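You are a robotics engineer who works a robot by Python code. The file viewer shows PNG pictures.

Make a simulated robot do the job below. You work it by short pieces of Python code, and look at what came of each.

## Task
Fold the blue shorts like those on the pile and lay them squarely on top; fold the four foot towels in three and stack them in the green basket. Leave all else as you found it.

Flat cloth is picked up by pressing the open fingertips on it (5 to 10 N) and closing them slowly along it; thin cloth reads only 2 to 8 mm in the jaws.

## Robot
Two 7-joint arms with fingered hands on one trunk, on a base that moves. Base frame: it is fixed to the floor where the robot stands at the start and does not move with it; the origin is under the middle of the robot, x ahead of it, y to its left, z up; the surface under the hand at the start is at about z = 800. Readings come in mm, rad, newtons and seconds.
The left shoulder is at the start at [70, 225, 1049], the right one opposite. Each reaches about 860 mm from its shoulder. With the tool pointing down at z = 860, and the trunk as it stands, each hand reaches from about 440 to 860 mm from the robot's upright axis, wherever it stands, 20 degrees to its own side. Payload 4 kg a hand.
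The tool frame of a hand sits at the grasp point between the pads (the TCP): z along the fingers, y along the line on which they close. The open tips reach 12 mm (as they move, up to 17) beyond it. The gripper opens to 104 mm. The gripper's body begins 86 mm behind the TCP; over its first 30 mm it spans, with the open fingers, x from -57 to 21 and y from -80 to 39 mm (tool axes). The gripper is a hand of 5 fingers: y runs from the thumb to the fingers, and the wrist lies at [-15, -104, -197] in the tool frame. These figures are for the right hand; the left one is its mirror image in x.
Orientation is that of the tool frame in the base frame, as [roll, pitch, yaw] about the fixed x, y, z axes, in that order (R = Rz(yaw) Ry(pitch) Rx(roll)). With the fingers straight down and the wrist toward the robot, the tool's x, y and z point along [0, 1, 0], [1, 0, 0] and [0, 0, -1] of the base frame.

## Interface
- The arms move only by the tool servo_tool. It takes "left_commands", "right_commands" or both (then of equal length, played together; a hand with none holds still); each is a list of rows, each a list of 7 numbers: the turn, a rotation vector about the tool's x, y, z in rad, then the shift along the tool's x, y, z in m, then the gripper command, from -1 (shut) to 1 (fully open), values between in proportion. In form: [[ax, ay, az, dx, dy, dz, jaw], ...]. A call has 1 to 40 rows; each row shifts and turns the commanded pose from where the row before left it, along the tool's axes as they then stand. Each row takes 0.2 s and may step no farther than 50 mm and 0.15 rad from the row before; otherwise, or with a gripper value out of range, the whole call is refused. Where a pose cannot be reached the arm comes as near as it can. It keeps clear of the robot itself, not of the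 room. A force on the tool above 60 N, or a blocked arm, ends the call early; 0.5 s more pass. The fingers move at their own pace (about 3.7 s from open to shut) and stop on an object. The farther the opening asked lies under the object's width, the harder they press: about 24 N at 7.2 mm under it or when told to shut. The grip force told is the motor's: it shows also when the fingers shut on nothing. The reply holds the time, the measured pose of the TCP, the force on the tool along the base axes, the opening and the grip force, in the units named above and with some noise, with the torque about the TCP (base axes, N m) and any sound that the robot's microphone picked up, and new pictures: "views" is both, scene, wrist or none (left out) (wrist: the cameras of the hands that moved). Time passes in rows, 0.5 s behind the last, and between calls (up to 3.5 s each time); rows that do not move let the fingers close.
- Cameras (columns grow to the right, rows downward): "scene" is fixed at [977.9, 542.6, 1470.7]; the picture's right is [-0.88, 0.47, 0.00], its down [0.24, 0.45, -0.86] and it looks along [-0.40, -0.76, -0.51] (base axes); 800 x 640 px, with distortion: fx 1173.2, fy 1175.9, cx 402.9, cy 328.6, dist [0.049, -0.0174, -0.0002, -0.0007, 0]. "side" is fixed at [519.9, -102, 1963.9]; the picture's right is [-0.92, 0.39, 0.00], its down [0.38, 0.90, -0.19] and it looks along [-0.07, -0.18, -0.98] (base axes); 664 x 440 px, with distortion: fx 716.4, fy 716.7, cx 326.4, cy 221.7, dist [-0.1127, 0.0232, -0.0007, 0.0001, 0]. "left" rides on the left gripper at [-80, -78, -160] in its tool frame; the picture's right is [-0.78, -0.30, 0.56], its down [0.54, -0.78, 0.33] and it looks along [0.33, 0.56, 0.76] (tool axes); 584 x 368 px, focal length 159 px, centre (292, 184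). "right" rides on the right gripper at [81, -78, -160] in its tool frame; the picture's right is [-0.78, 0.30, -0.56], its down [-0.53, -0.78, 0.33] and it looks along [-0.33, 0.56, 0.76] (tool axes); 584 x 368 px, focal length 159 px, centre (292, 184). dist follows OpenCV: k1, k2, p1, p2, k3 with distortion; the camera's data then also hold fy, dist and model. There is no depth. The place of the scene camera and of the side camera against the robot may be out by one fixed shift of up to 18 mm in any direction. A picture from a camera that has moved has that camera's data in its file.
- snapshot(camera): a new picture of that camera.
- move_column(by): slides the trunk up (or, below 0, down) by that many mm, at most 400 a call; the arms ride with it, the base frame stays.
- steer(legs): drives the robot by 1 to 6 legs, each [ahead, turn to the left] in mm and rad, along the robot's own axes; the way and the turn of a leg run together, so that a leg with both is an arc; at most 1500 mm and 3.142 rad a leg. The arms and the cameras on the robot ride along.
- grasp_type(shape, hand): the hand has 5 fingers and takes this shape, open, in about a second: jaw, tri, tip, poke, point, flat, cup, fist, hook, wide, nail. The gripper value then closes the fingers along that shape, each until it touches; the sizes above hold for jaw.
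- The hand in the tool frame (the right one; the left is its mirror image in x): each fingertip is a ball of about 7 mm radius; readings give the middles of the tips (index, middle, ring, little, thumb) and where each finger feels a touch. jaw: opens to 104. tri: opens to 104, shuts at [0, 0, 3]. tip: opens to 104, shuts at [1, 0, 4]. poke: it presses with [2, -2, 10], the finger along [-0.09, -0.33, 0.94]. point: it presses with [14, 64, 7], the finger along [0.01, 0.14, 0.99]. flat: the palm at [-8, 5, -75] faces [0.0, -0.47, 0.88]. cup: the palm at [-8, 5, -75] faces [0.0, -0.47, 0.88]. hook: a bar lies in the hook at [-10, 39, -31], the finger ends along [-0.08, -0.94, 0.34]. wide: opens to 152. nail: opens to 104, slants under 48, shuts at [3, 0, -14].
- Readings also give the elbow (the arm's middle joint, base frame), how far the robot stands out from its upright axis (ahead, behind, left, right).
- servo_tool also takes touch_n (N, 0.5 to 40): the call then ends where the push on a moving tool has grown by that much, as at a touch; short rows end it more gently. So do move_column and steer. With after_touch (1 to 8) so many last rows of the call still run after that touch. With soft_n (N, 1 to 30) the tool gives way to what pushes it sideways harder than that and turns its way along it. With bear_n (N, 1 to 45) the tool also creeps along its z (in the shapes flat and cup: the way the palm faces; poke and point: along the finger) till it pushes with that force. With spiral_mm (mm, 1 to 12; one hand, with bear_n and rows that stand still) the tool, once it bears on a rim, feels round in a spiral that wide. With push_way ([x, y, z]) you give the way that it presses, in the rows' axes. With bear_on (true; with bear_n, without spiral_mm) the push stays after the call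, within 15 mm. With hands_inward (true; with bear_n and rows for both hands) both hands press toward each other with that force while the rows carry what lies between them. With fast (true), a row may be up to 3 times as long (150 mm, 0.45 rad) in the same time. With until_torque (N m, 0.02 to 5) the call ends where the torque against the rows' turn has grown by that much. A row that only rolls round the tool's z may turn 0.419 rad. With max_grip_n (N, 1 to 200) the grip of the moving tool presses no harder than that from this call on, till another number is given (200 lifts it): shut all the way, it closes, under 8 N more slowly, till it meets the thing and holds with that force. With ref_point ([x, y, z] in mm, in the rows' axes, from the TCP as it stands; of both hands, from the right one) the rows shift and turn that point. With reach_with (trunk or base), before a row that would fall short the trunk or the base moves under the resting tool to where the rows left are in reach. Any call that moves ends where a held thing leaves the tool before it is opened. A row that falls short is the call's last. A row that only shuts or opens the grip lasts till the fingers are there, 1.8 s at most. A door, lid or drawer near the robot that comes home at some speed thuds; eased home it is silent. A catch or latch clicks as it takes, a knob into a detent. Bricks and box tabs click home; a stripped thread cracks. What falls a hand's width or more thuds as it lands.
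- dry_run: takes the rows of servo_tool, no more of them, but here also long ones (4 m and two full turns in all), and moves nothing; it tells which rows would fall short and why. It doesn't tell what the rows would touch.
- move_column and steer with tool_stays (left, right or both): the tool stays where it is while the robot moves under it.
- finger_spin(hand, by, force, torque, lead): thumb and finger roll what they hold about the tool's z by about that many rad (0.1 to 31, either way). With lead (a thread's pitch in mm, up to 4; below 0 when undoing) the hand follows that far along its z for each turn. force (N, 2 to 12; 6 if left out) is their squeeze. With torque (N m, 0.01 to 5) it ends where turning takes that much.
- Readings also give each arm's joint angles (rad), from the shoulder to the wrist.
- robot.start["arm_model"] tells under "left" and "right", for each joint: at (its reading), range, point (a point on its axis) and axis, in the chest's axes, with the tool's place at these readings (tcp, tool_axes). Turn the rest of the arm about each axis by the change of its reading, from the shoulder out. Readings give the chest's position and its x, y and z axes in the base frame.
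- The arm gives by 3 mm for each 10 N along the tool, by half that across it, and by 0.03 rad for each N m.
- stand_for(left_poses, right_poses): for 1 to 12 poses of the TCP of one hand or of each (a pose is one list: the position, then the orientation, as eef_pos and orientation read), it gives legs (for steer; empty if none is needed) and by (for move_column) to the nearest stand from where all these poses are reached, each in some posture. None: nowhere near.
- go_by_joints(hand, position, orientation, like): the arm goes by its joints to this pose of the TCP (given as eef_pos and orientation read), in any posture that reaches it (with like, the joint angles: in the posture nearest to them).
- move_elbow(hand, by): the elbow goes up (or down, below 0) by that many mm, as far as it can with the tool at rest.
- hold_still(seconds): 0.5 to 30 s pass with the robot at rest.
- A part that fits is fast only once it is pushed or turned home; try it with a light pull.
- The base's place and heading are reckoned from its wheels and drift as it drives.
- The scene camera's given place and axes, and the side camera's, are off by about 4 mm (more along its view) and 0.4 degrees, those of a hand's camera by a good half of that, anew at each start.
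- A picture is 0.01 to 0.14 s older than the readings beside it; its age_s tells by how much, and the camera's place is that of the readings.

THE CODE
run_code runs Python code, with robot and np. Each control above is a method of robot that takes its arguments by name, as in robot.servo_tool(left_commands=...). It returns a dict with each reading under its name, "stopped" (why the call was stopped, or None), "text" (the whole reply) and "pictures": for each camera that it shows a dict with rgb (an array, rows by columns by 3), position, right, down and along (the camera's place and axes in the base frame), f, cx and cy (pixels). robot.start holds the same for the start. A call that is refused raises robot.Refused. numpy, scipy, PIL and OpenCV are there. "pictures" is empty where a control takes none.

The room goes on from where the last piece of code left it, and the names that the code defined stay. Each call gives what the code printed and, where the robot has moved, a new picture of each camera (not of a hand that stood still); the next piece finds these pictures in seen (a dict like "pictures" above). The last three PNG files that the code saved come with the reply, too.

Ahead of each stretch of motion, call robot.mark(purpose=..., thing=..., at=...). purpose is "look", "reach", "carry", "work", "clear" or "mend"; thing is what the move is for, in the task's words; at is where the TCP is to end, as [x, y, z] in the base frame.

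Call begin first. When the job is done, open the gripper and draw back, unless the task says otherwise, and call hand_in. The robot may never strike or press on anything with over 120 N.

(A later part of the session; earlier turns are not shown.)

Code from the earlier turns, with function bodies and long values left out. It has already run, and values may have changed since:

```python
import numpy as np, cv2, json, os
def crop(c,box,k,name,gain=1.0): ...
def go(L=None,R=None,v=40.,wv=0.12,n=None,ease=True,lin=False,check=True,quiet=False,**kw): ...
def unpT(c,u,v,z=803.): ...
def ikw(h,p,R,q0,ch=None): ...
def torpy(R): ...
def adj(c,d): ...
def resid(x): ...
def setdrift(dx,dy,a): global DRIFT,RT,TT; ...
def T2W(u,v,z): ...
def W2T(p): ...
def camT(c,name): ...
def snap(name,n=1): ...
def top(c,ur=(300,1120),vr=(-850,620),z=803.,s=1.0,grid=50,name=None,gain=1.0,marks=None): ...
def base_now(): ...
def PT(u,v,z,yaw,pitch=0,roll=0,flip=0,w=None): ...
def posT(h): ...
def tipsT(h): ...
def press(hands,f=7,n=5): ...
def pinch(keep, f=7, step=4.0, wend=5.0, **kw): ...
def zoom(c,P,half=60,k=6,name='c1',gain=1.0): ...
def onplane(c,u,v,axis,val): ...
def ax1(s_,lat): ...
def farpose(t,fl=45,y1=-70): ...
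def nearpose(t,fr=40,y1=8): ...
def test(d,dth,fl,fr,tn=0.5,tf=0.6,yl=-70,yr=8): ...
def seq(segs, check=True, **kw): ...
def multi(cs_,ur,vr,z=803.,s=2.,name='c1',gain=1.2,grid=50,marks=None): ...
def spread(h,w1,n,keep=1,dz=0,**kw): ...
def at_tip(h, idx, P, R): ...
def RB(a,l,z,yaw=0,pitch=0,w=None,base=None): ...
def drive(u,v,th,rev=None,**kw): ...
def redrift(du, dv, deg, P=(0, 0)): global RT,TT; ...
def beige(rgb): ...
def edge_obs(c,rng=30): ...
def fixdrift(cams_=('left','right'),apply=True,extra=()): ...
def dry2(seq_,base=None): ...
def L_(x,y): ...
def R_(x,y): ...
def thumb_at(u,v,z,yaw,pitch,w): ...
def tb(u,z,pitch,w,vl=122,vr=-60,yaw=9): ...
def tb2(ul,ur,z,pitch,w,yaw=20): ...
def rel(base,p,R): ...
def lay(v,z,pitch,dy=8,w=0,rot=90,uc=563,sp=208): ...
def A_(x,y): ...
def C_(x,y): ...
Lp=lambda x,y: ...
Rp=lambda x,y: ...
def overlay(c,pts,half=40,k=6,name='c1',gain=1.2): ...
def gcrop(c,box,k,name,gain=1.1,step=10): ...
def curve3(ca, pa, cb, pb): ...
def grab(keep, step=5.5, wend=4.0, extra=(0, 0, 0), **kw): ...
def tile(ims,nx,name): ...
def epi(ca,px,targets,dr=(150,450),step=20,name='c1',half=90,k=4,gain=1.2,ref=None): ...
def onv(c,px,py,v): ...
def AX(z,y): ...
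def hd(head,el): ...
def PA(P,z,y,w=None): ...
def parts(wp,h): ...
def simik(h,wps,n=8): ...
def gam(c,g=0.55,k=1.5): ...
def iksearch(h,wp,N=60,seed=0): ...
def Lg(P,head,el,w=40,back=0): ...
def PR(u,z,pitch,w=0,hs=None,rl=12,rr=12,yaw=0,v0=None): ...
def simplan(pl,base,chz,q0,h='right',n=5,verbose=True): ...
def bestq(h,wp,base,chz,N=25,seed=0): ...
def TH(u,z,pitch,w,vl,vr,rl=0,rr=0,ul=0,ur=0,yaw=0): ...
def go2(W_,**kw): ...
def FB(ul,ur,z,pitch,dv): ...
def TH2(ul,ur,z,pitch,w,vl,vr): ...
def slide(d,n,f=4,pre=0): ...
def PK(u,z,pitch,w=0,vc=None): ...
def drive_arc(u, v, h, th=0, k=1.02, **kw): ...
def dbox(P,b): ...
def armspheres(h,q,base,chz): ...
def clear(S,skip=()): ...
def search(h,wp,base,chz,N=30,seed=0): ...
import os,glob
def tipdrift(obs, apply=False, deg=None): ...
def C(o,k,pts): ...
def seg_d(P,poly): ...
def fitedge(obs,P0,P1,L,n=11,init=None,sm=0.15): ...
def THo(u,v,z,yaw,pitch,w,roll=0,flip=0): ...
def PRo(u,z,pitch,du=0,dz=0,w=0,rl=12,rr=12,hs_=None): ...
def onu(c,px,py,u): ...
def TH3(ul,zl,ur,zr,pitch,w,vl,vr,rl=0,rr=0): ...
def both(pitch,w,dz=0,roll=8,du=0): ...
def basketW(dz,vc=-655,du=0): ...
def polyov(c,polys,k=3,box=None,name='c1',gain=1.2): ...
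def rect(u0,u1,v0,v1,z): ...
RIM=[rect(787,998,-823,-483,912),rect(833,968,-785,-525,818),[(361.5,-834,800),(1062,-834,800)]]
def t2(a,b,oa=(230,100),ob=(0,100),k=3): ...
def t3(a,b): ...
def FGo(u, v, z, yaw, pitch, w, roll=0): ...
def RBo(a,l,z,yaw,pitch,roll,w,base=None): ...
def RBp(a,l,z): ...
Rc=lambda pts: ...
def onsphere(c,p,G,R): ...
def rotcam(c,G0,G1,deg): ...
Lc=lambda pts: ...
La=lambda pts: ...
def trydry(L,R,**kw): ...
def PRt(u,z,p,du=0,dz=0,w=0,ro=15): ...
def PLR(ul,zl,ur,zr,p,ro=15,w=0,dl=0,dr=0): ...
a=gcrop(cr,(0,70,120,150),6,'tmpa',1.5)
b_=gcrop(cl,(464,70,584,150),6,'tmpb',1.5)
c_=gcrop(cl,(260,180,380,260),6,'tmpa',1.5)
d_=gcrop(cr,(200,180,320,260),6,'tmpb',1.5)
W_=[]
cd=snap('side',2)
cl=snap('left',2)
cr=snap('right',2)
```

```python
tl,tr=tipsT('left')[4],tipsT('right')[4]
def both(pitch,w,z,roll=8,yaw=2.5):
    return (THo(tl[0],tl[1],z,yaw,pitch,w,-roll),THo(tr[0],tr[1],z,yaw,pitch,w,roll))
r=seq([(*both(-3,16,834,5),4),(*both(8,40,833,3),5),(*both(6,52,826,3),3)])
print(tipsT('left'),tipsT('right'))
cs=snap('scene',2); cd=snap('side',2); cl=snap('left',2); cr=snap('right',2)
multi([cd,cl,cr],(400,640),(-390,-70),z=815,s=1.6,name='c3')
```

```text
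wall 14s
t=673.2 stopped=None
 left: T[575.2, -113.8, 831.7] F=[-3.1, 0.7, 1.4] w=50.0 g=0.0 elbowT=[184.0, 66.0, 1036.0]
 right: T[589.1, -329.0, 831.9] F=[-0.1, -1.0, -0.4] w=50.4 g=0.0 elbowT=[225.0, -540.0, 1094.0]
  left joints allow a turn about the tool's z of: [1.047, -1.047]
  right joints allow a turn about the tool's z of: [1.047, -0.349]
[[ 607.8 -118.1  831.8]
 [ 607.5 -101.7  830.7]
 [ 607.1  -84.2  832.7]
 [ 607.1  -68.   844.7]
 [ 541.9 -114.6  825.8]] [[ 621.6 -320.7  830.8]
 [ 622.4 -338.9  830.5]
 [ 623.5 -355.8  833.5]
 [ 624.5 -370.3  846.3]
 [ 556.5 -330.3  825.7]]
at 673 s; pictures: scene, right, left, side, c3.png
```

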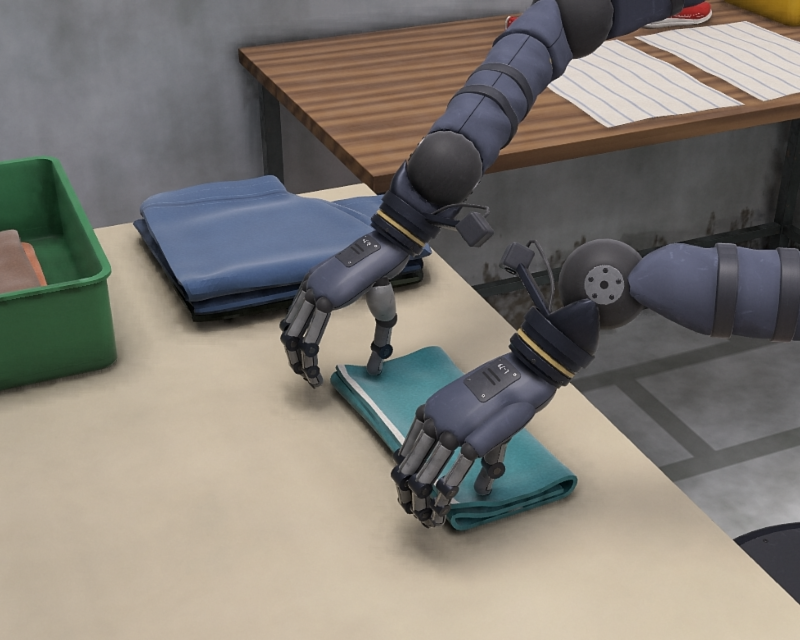

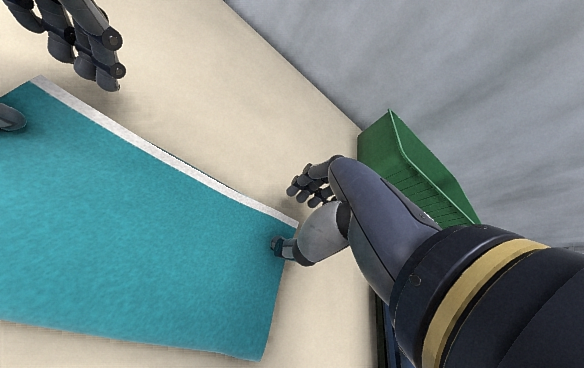

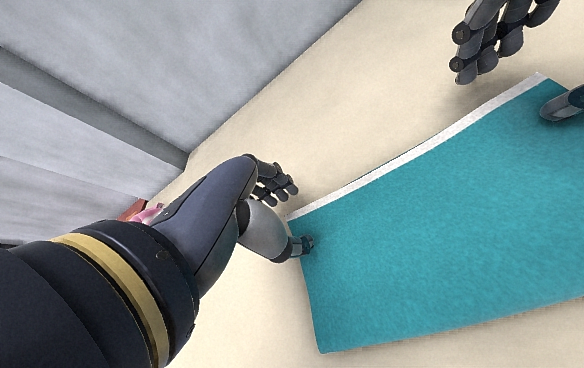

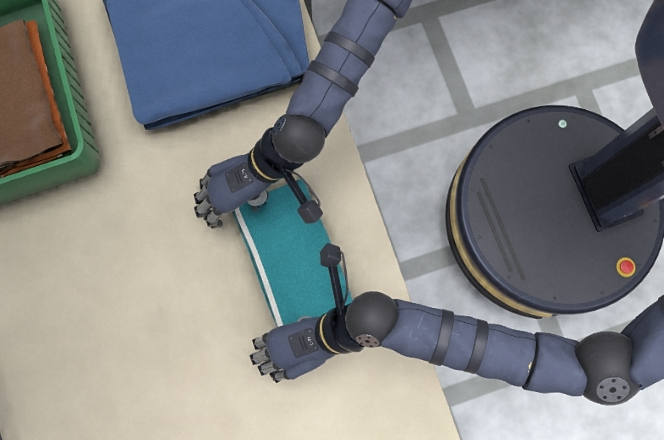

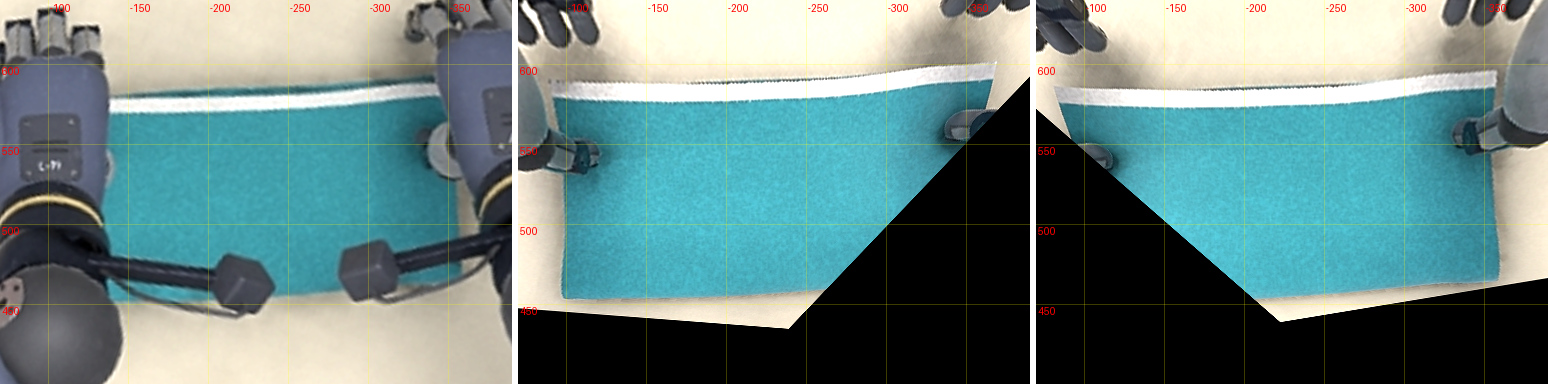

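```python
robot.mark(purpose='work',thing='teal foot towel, slide to the table edge',at=T2W(444,-329,825).round().tolist())
r=slide({'left':(-134,0),'right':(-146,0)},10,f=5,pre=3)
tl,tr=tipsT('left')[4],tipsT('right')[4]; print(tl,tr)
cl=snap('left',2); cr=snap('right',2); cd=snap('side',2)
multi([cd,cl,cr],(280,520),(-390,-70),z=812,s=1.6,name='c2')
```

```text
t=676.2 stopped=None
 left: T[443.6, -114.9, 823.1] F=[1.4, -0.9, 12.5] w=53.2 g=0.2 elbowT=[111.0, 135.0, 988.0]
 right: T[446.7, -326.6, 821.3] F=[2.9, -0.9, 12.4] w=52.8 g=0.1 elbowT=[173.0, -623.0, 1064.0]
  left joints allow a turn about the tool's z of: [2.618, -2.443]
  right joints allow a turn about the tool's z of: [2.618, -0.873]
22
[ 408.6 -116.3  816.5] [ 412.4 -328.2  814.7]
at 676 s; pictures: scene, right, left, side, c2.png
```

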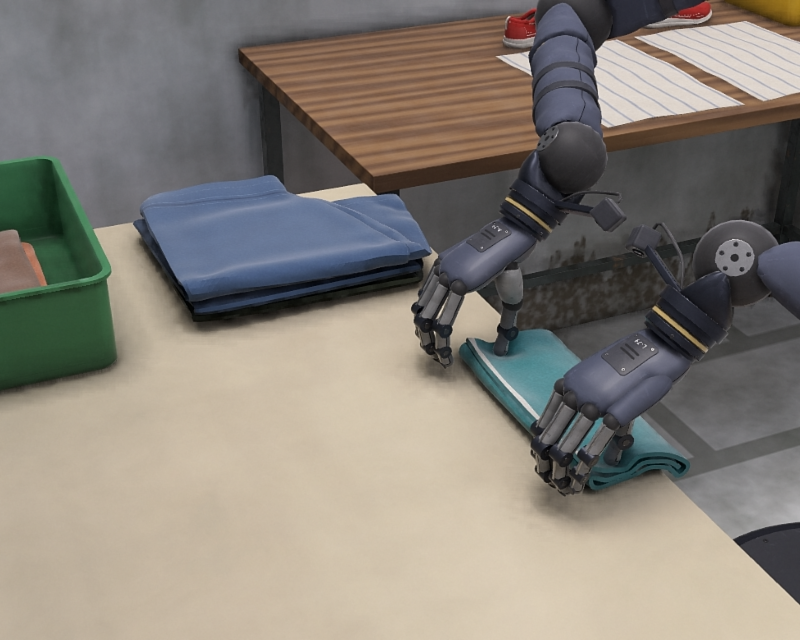

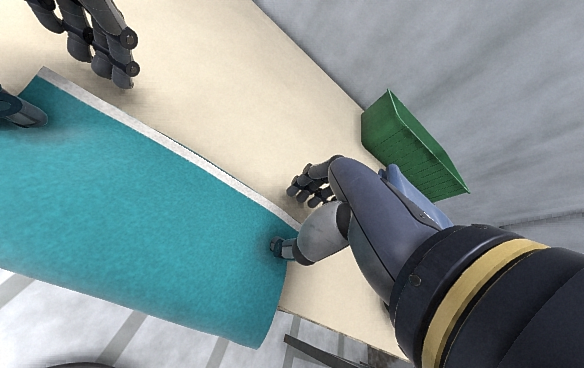

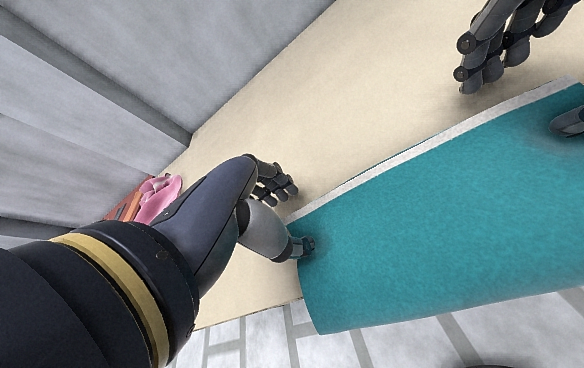

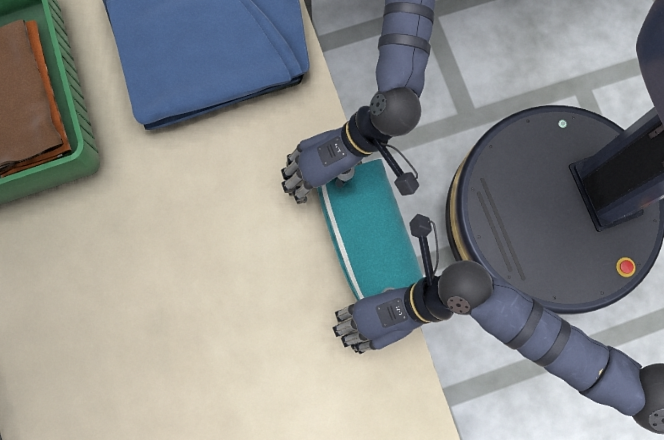

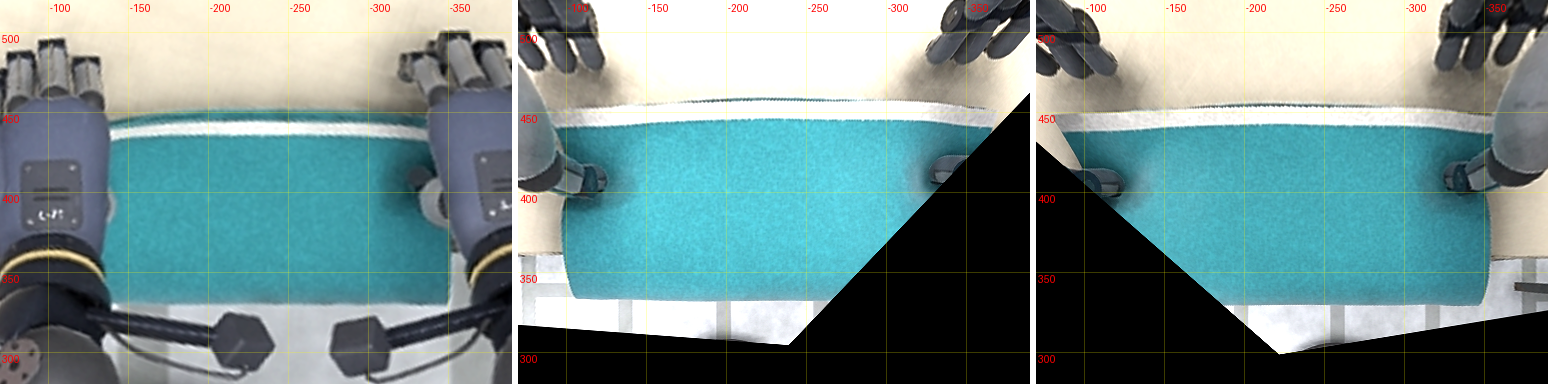

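```python
VC=-225; hs=79
robot.mark(purpose='reach',thing='teal foot towel, folded',at=T2W(351,VC-hs,797).round().tolist())
r=seq([(*TH(400,844,9,55,-120,-324,5,5),2),(*TH(345,847,40,58,-133,-315,8,8),5),(*TH(302,805,72,62,VC+hs,VC-hs,12,12),5),(*TH(306,761,85,62,VC+hs,VC-hs,12,12),3)])
cs=snap('scene',2); cd=snap('side',2); cl=snap('left',2); cr=snap('right',2)
top(cd,(280,520),(-410,-60),z=812,s=2.4,name='c3',gain=1.2)
```

```text
wall 11s
t=679.9 stopped=None
 left: T[305.9, -145.9, 792.2] F=[-3.9, -0.2, 2.7] w=59.2 g=0.0 elbowT=[-28.0, 104.0, 906.0]
 right: T[304.8, -304.4, 790.4] F=[-2.2, -1.7, -1.0] w=60.4 g=0.0 elbowT=[59.0, -567.0, 929.0]
  left joints allow a turn about the tool's z of: [2.618, -0.698]
  right joints allow a turn about the tool's z of: [0.873, -4.363]
at 680 s; pictures: scene, right, left, side, c3.png
```

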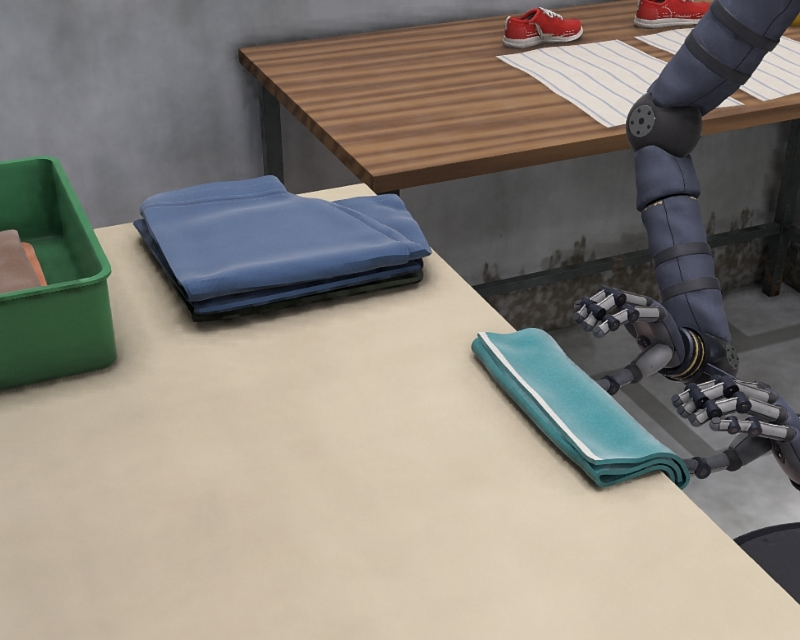

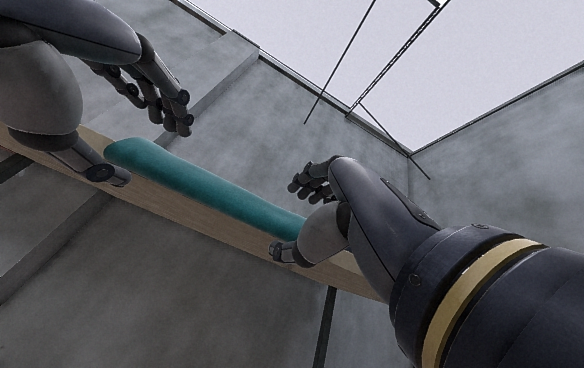

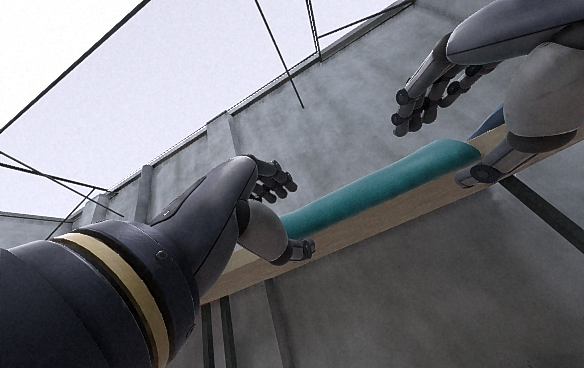

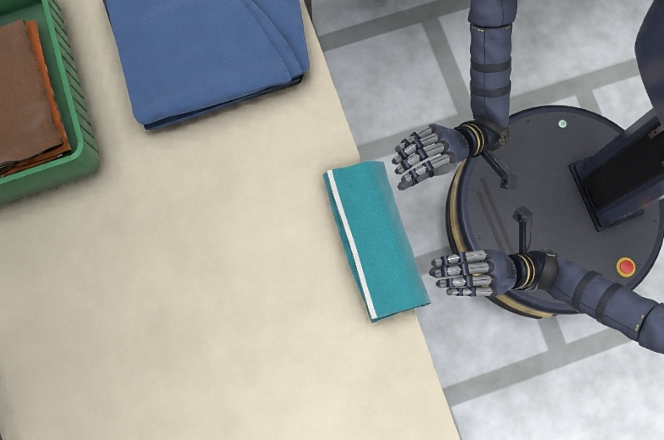

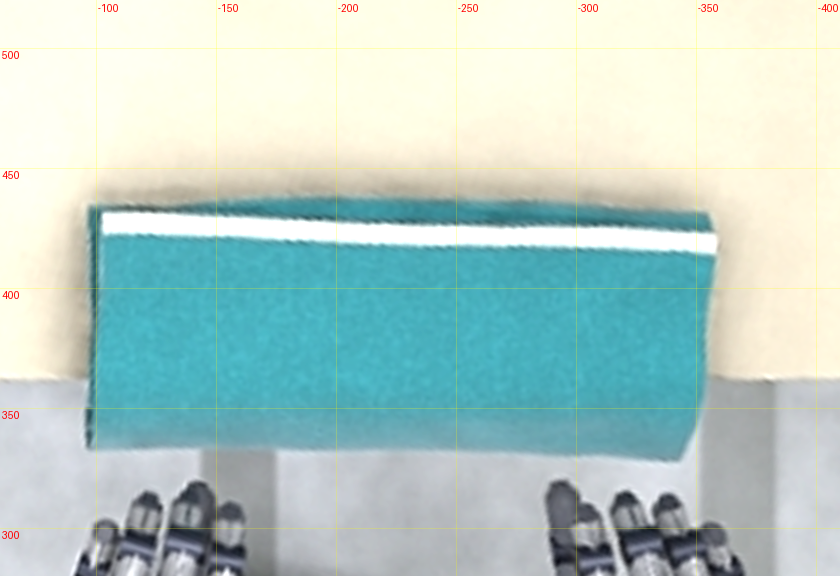

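```python
cd=snap('side',1); cl=snap('left',1); cr=snap('right',1)
top(cd,(280,520),(-410,-60),z=812,s=2.4,name='c3',gain=1.2)
a=gcrop(cr,(90,120,320,270),5,'tmpa',1.6); b_=gcrop(cl,(264,120,494,270),5,'tmpb',1.6); os.remove('/tmp/tmpa.png'); os.remove('/tmp/tmpb.png'); tile([a,b_],1,'c1')
print(tipsT('left')[4],tipsT('right')[4])
```

```text
[ 304.6 -145.5  754.1] [ 303.4 -303.4  751.7]
at 680 s; pictures: c3.png, c1.png
```

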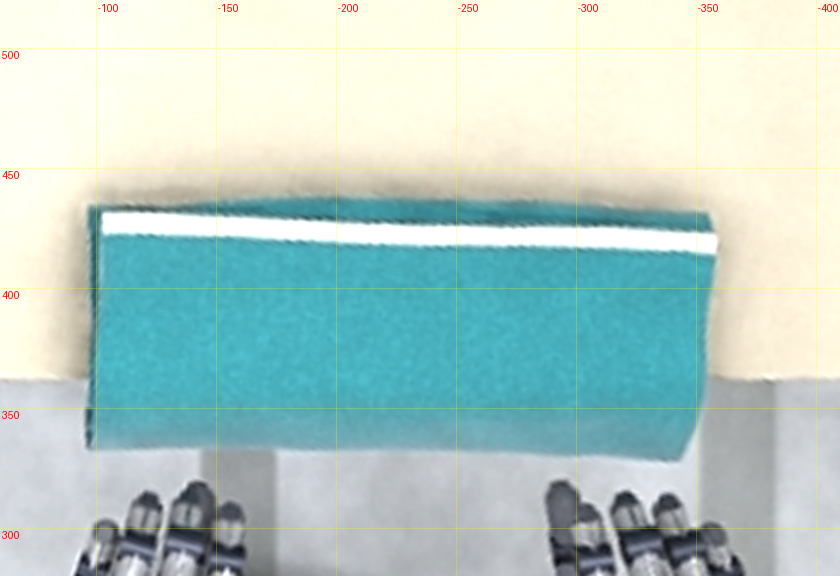

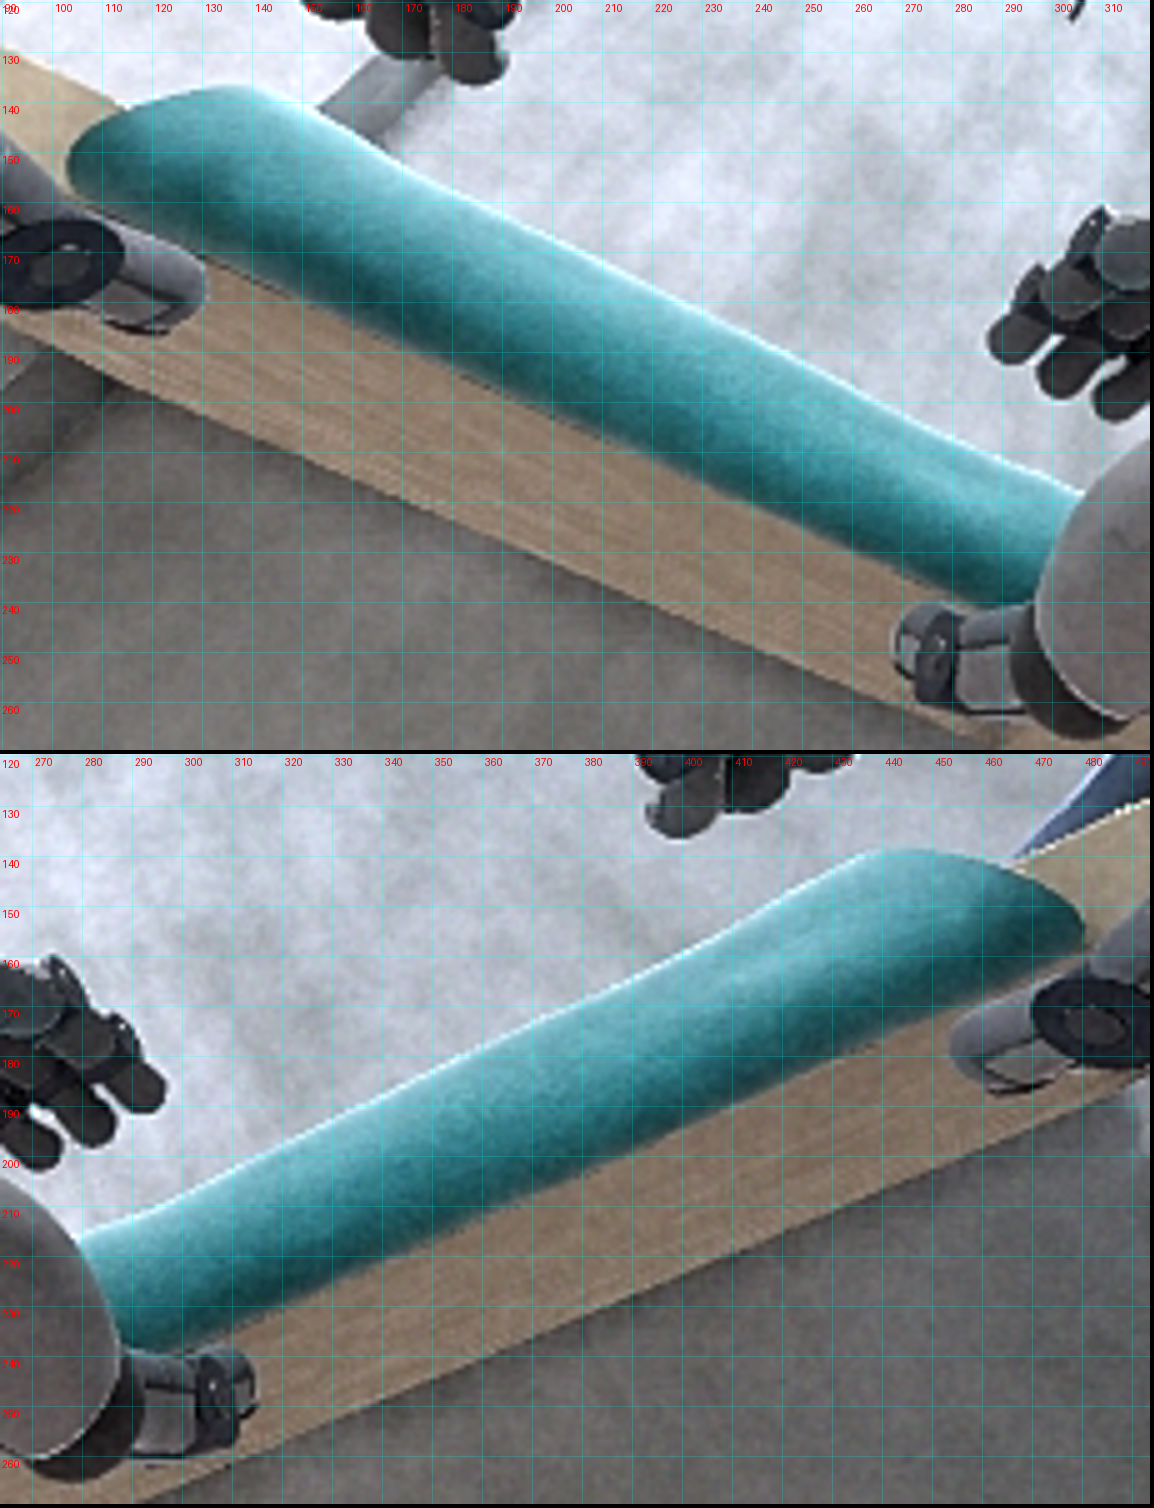

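```python
print([onu(cr,*p,342).tolist() for p in ((130,169),(200,203),(280,240))],[onu(cl,*p,342).tolist() for p in ((310,235),(400,193),(455,167))])
T_=lambda u,z,w:TH(u,z,85,w,VC+hs,VC-hs,12,12)
r=seq([(*T_(318,745,80),4),(*T_(368,745,80),4)])
print(tipsT('left')[[0,1,4]],tipsT('right')[[0,1,4]])
r=seq([(*T_(356,754,72),2),(*T_(349,764,61),2),(*T_(347,779,42),4),(*T_(347,790,26),3)])
r=grab({'left':0,'right':0},extra=(0,0,0))
cs=snap('scene',2); cd=snap('side',2); cl=snap('left',2); cr=snap('right',2)
top(cd,(280,520),(-410,-60),z=812,s=2.4,name='c3',gain=1.2)
```

```text
[[342.0, -124.8, 768.3], [342.0, -208.2, 765.7], [342.0, -318.5, 764.3]] [[342.0, -146.8, 768.1], [342.0, -269.0, 770.0], [342.0, -333.3, 771.3]]
wall 3s
t=681.9 stopped=None
 left: T[369.4, -145.1, 791.5] F=[-4.5, 0.4, 2.3] w=76.4 g=0.0 elbowT=[10.0, 83.0, 908.0]
 right: T[369.6, -305.6, 791.8] F=[-1.3, 0.0, -3.3] w=77.6 g=0.1 elbowT=[83.0, -550.0, 935.0]
  left joints allow a turn about the tool's z of: [2.618, -0.698]
  right joints allow a turn about the tool's z of: [0.698, -4.712]
[[ 376.1 -152.6  838. ]
 [ 379.5 -135.6  837.7]
 [ 368.2 -146.1  744.8]] [[ 377.2 -299.6  837.5]
 [ 380.7 -316.3  838.1]
 [ 367.9 -305.1  743.5]]
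wall 13s
t=684.5 stopped=None
 left: T[345.5, -145.7, 810.0] F=[-2.7, 0.6, 1.5] w=27.2 g=0.0 elbowT=[-7.0, 104.0, 910.0]
 right: T[346.4, -304.6, 810.5] F=[-2.2, 0.1, -2.7] w=27.6 g=3.6 elbowT=[79.0, -571.0, 941.0]
  left joints allow a turn about the tool's z of: [2.618, -0.873]
  right joints allow a turn about the tool's z of: [0.873, -4.538]
t=686.5 stopped=None
 left: T[345.4, -145.8, 810.2] F=[-2.9, 0.5, 1.9] w=8.4 g=24.1 elbowT=[-7.0, 104.0, 910.0]
 right: T[345.5, -304.3, 810.4] F=[-2.0, 0.4, -2.5] w=8.0 g=24.2 elbowT=[80.0, -572.0, 941.0]
  left_mean force: [-2.81, 0.58, 1.72]
  right_mean force: [-2.01, 0.26, -2.75]
  left joints allow a turn about the tool's z of: [2.618, -0.873]
  right joints allow a turn about the tool's z of: [0.873, -4.538]
wall 17
at 686 s; pictures: scene, right, left, side, c3.png
```

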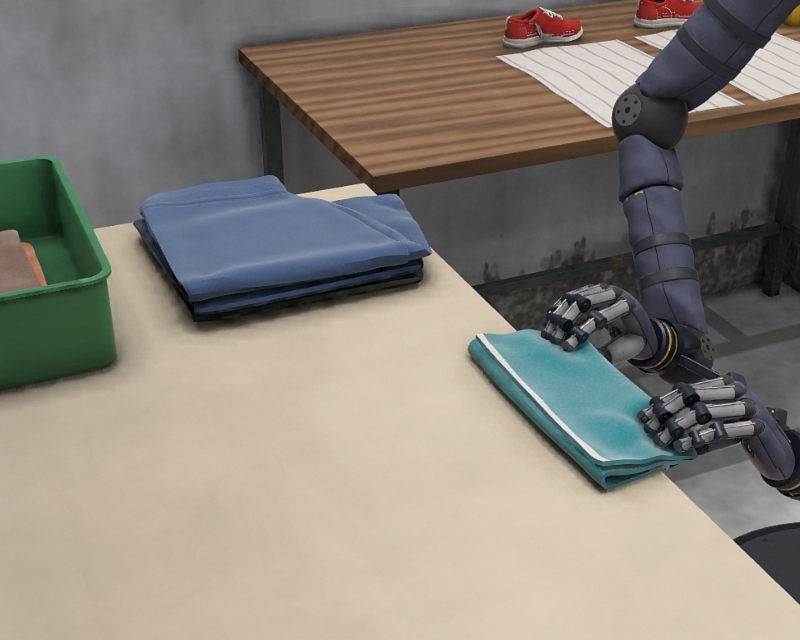

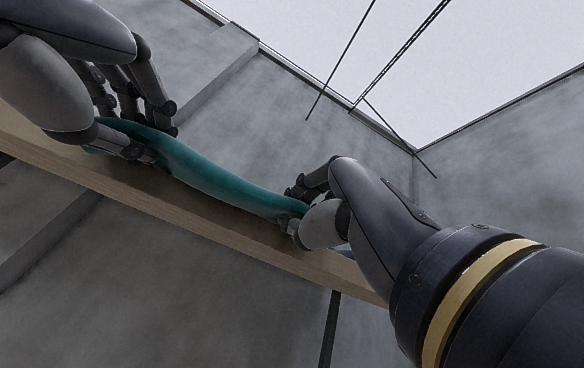

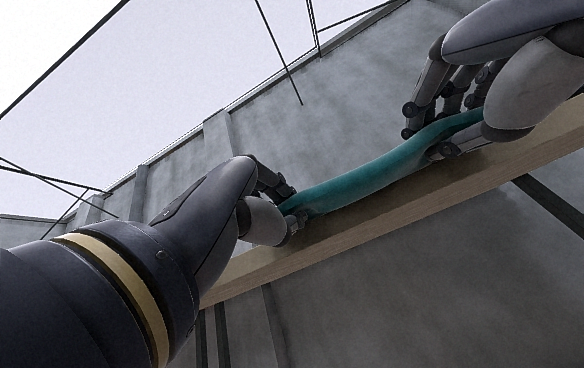

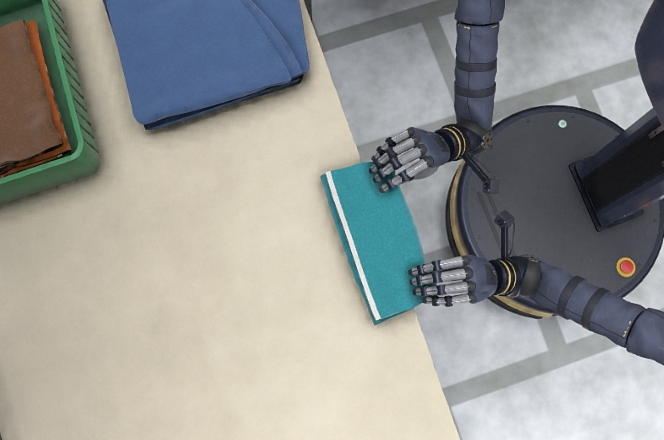

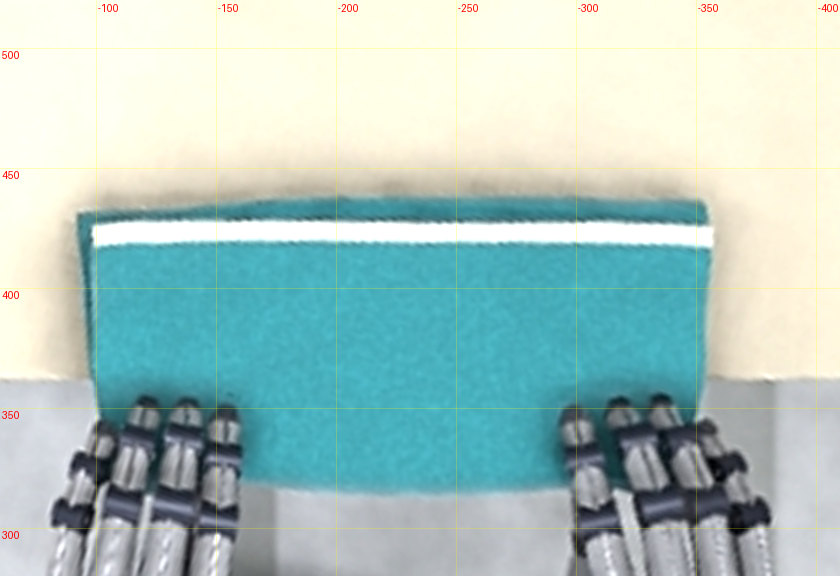

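```python
import time
robot.mark(purpose='carry',thing='teal foot towel',at=T2W(470,VC,1060).round().tolist())
r=go2([PK(362,850,72),PK(410,950,45),PK(470,1060,25)],v=30)
```

```text
rows 12, wall 25s; err {'left': [74.6, 15.5, 0.2], 'right': [74.7, 14.2, 0.1]}
t=689.7 stopped=None
 left: T[469.8, -144.7, 1060.2] F=[-3.2, -0.8, -1.3] w=1.2 g=24.5 elbowT=[151.0, 148.0, 1043.0]
 right: T[469.9, -304.1, 1060.1] F=[-2.6, -0.7, -1.3] w=2.4 g=24.3 elbowT=[186.0, -647.0, 1135.0]
  left joints allow a turn about the tool's z of: [3.84, -1.047]
  right joints allow a turn about the tool's z of: [1.92, -0.873]
at 690 s; pictures: scene, right, left, side
```

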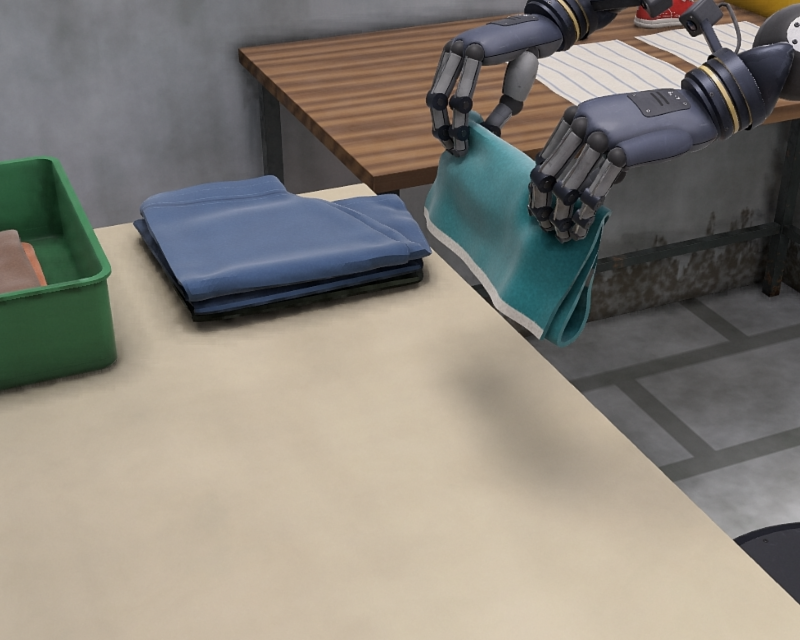

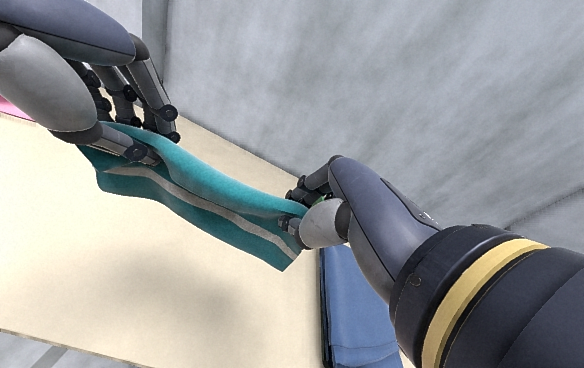

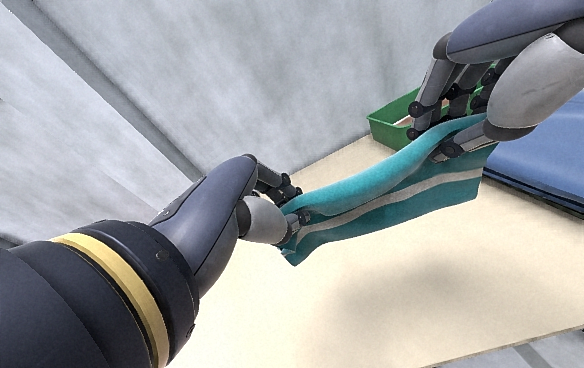

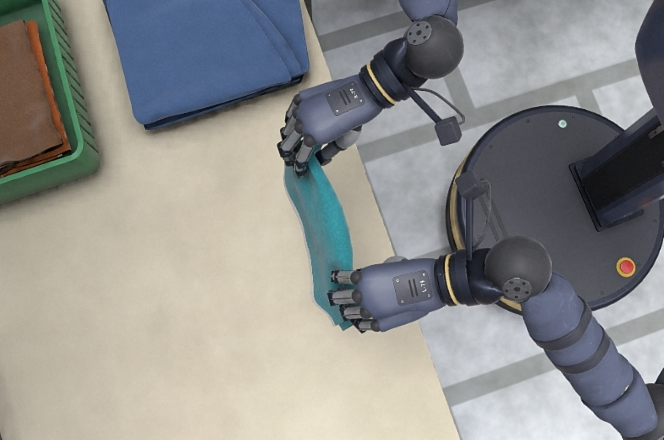

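```python
cs=snap('scene',3); cl=snap('left',3); cr=snap('right',3)
crop(cs,(400,60,640,360),4,'c1',1.3)
crop(cl,(240,80,520,290),4,'c2',1.3)
crop(cr,(60,90,340,290),4,'c3',1.3)
for h in ('left','right'): print(h,np.round(tipsT(h)))
```

```text
left [[ 479. -156. 1062.]
 [ 480. -136. 1058.]
 [ 475. -117. 1055.]
 [ 473. -100. 1064.]
 [ 464. -151. 1057.]]
right [[ 480. -297. 1061.]
 [ 480. -315. 1059.]
 [ 474. -331. 1056.]
 [ 475. -348. 1065.]
 [ 462. -302. 1054.]]
at 690 s; pictures: c1.png, c2.png, c3.png
```

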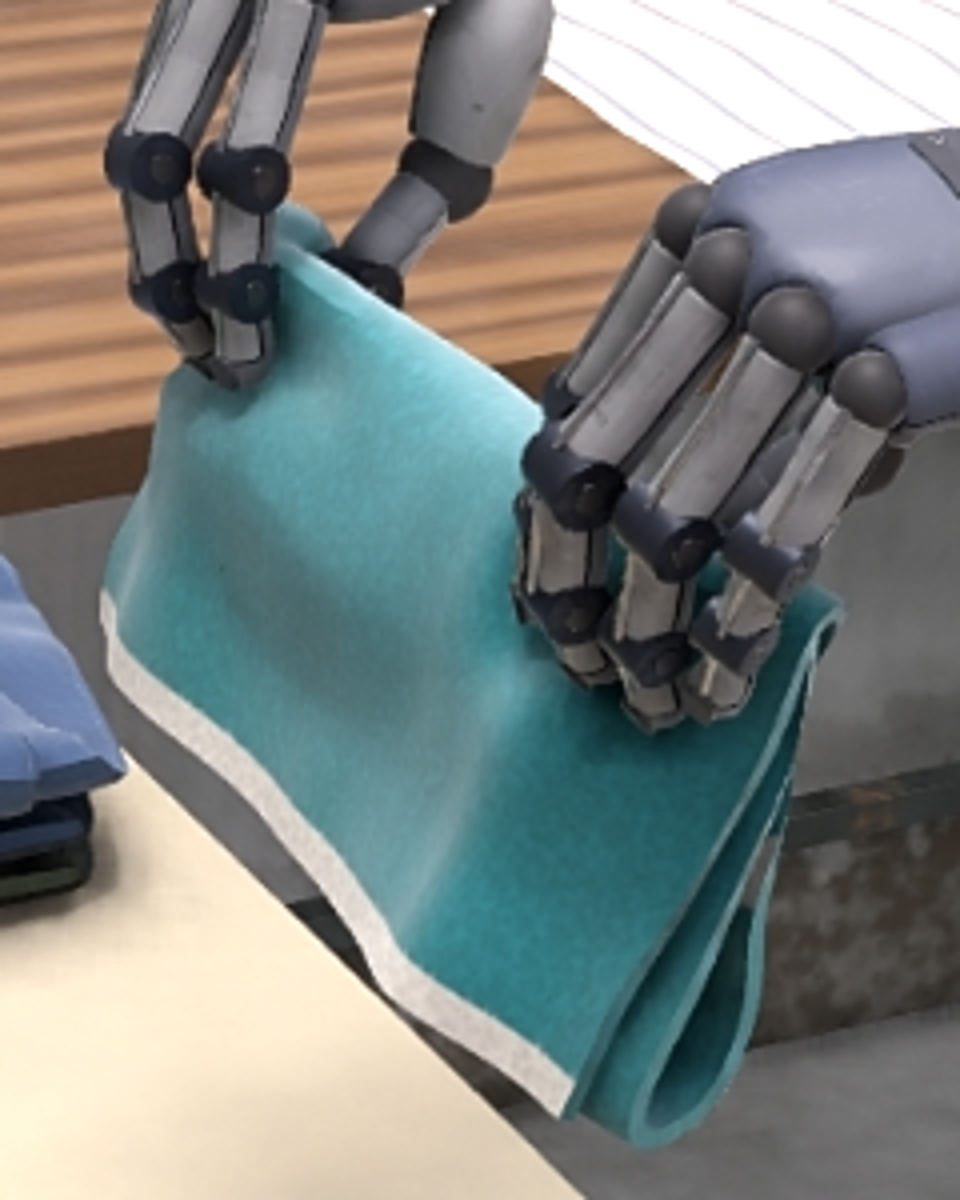

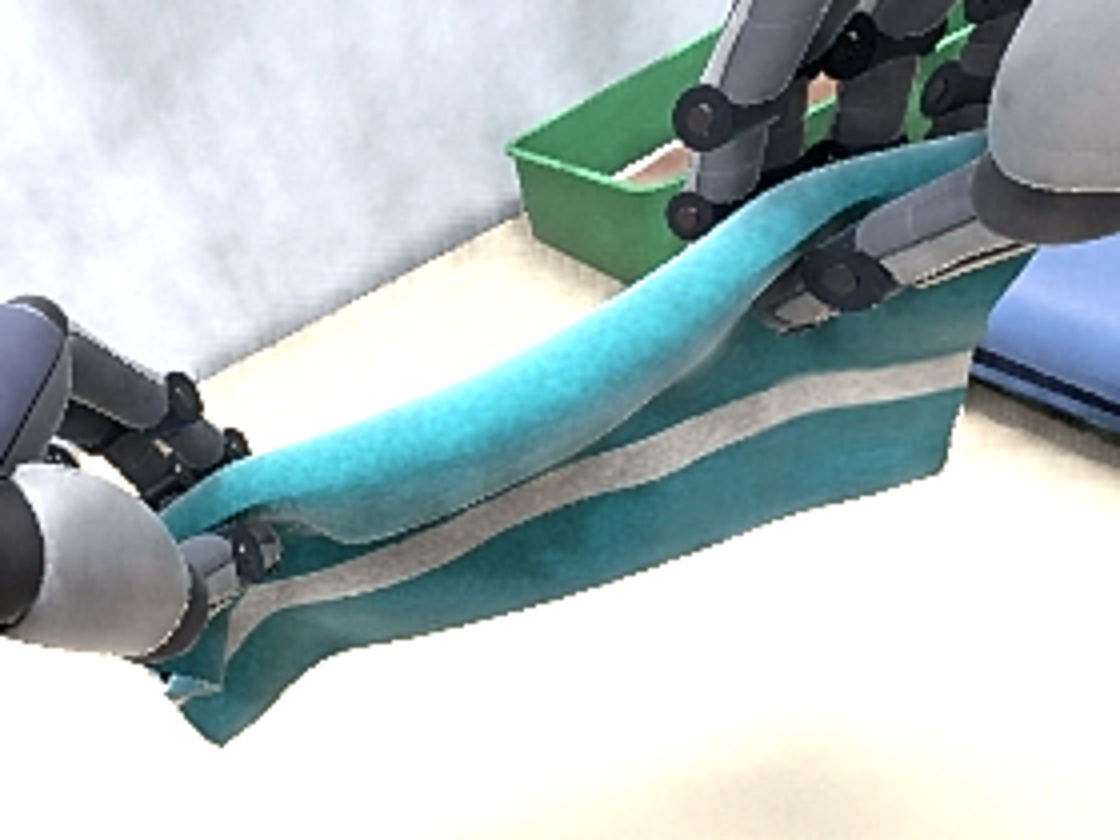

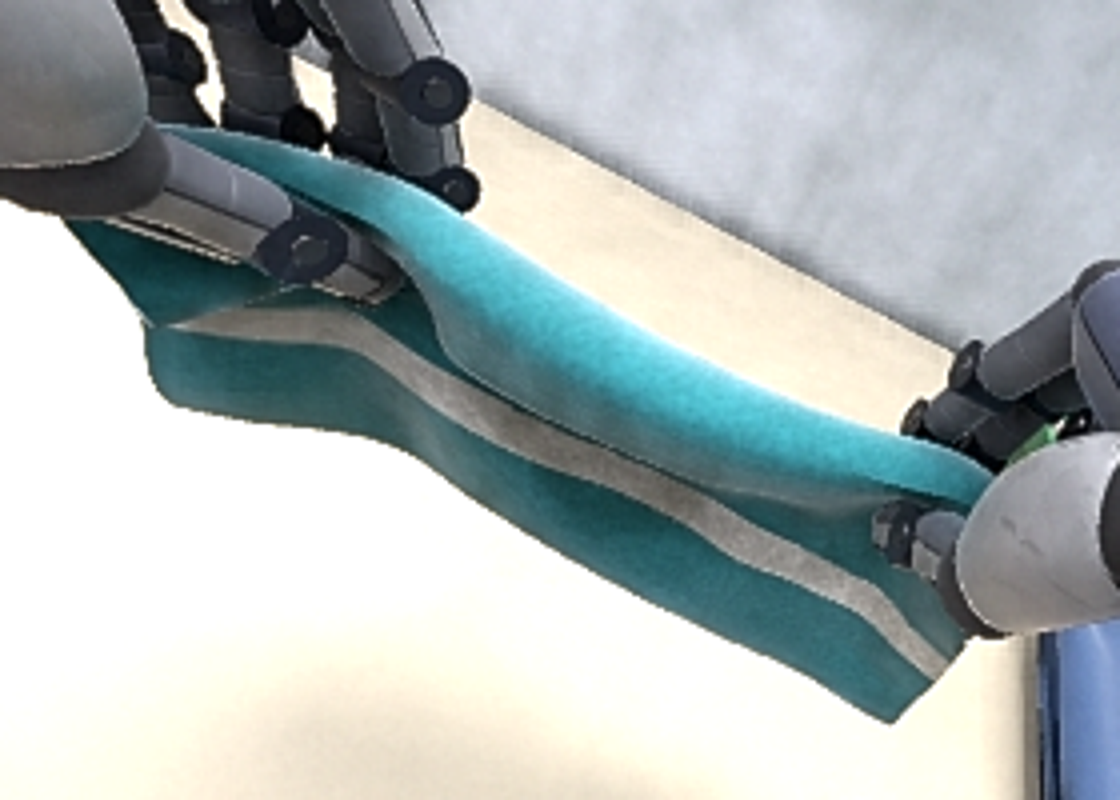

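```python
robot.mark(purpose='carry',thing='teal foot towel',at=T2W(886,-654,861).round().tolist())
r=drive(148,-590,0,rev=False)
```

```text
legs [[0.0, -0.9], [463.38, 0.0], [0.0, 0.87]] base (np.float64(146.9), np.float64(-586.6), np.float64(2.3)) wall 47s
t=698.2 stopped=None
 left: T[764.4, -492.0, 1059.6] F=[-2.6, -2.7, 1.8] w=0.8 g=24.0 elbowT=[445.0, -201.0, 1045.0]
 right: T[766.3, -649.7, 1060.6] F=[-1.5, 2.0, -1.7] w=0.0 g=23.8 elbowT=[487.0, -996.0, 1134.0]
at 698 s; pictures: scene, right, left, side
```

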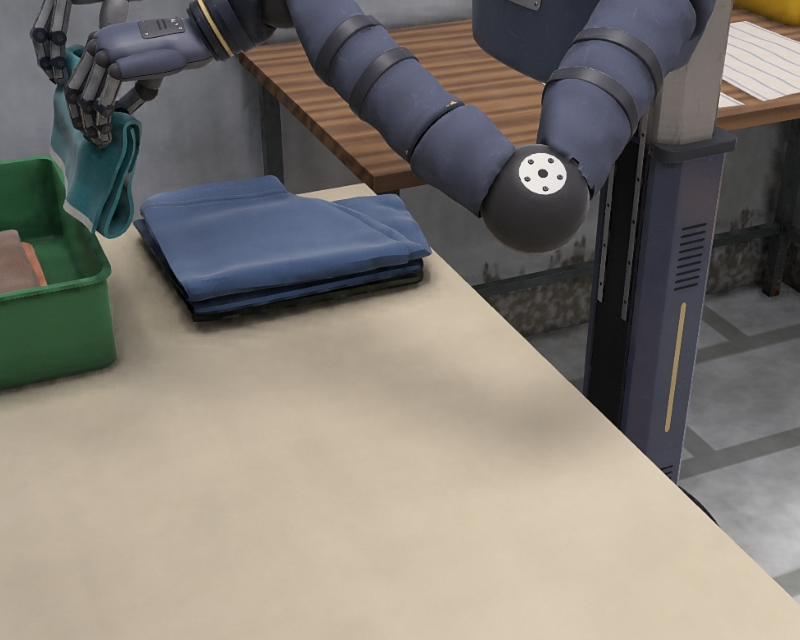

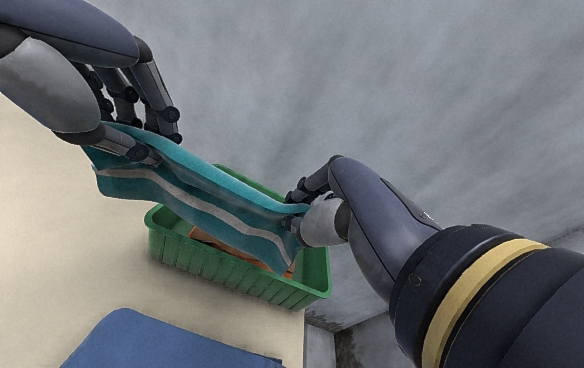

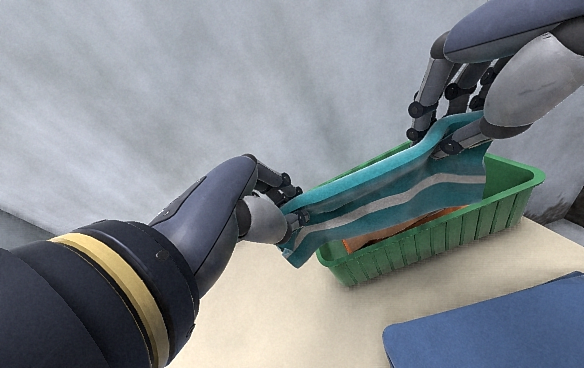

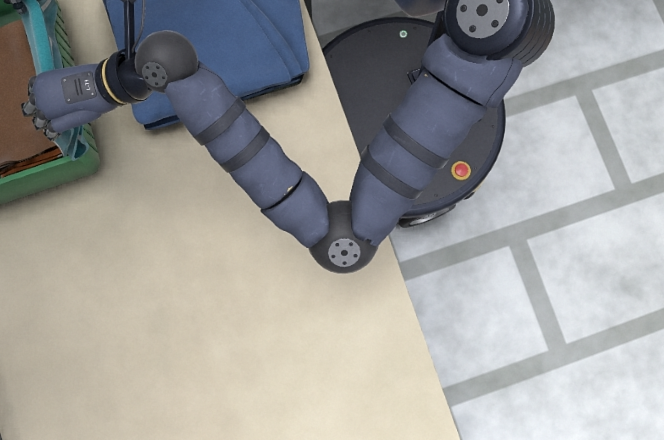

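```python
cs=snap('scene',3); cl=snap('left',3); cr=snap('right',3); sd=snap('side',3)
print([np.round(np.array(p)).tolist() for p in RIM])
polyov(cl,RIM,k=4,box=(290,110,570,310),name='c1',gain=1.4)
polyov(cr,RIM,k=4,box=(110,130,390,340),name='c2',gain=1.4)
fixdrift(apply=False)
```

```text
[[[787, -823, 912], [998, -823, 912], [998, -483, 912], [787, -483, 912], [787, -823, 912]], [[833, -785, 818], [968, -785, 818], [968, -525, 818], [833, -525, 818], [833, -785, 818]], [[362.0, -834.0, 800.0], [1062.0, -834.0, 800.0]]]
drift [-11.38   3.85  -0.31] {1: (4, -1.0), 5: (6, -0.4)}
at 698 s; pictures: c1.png, c2.png
```

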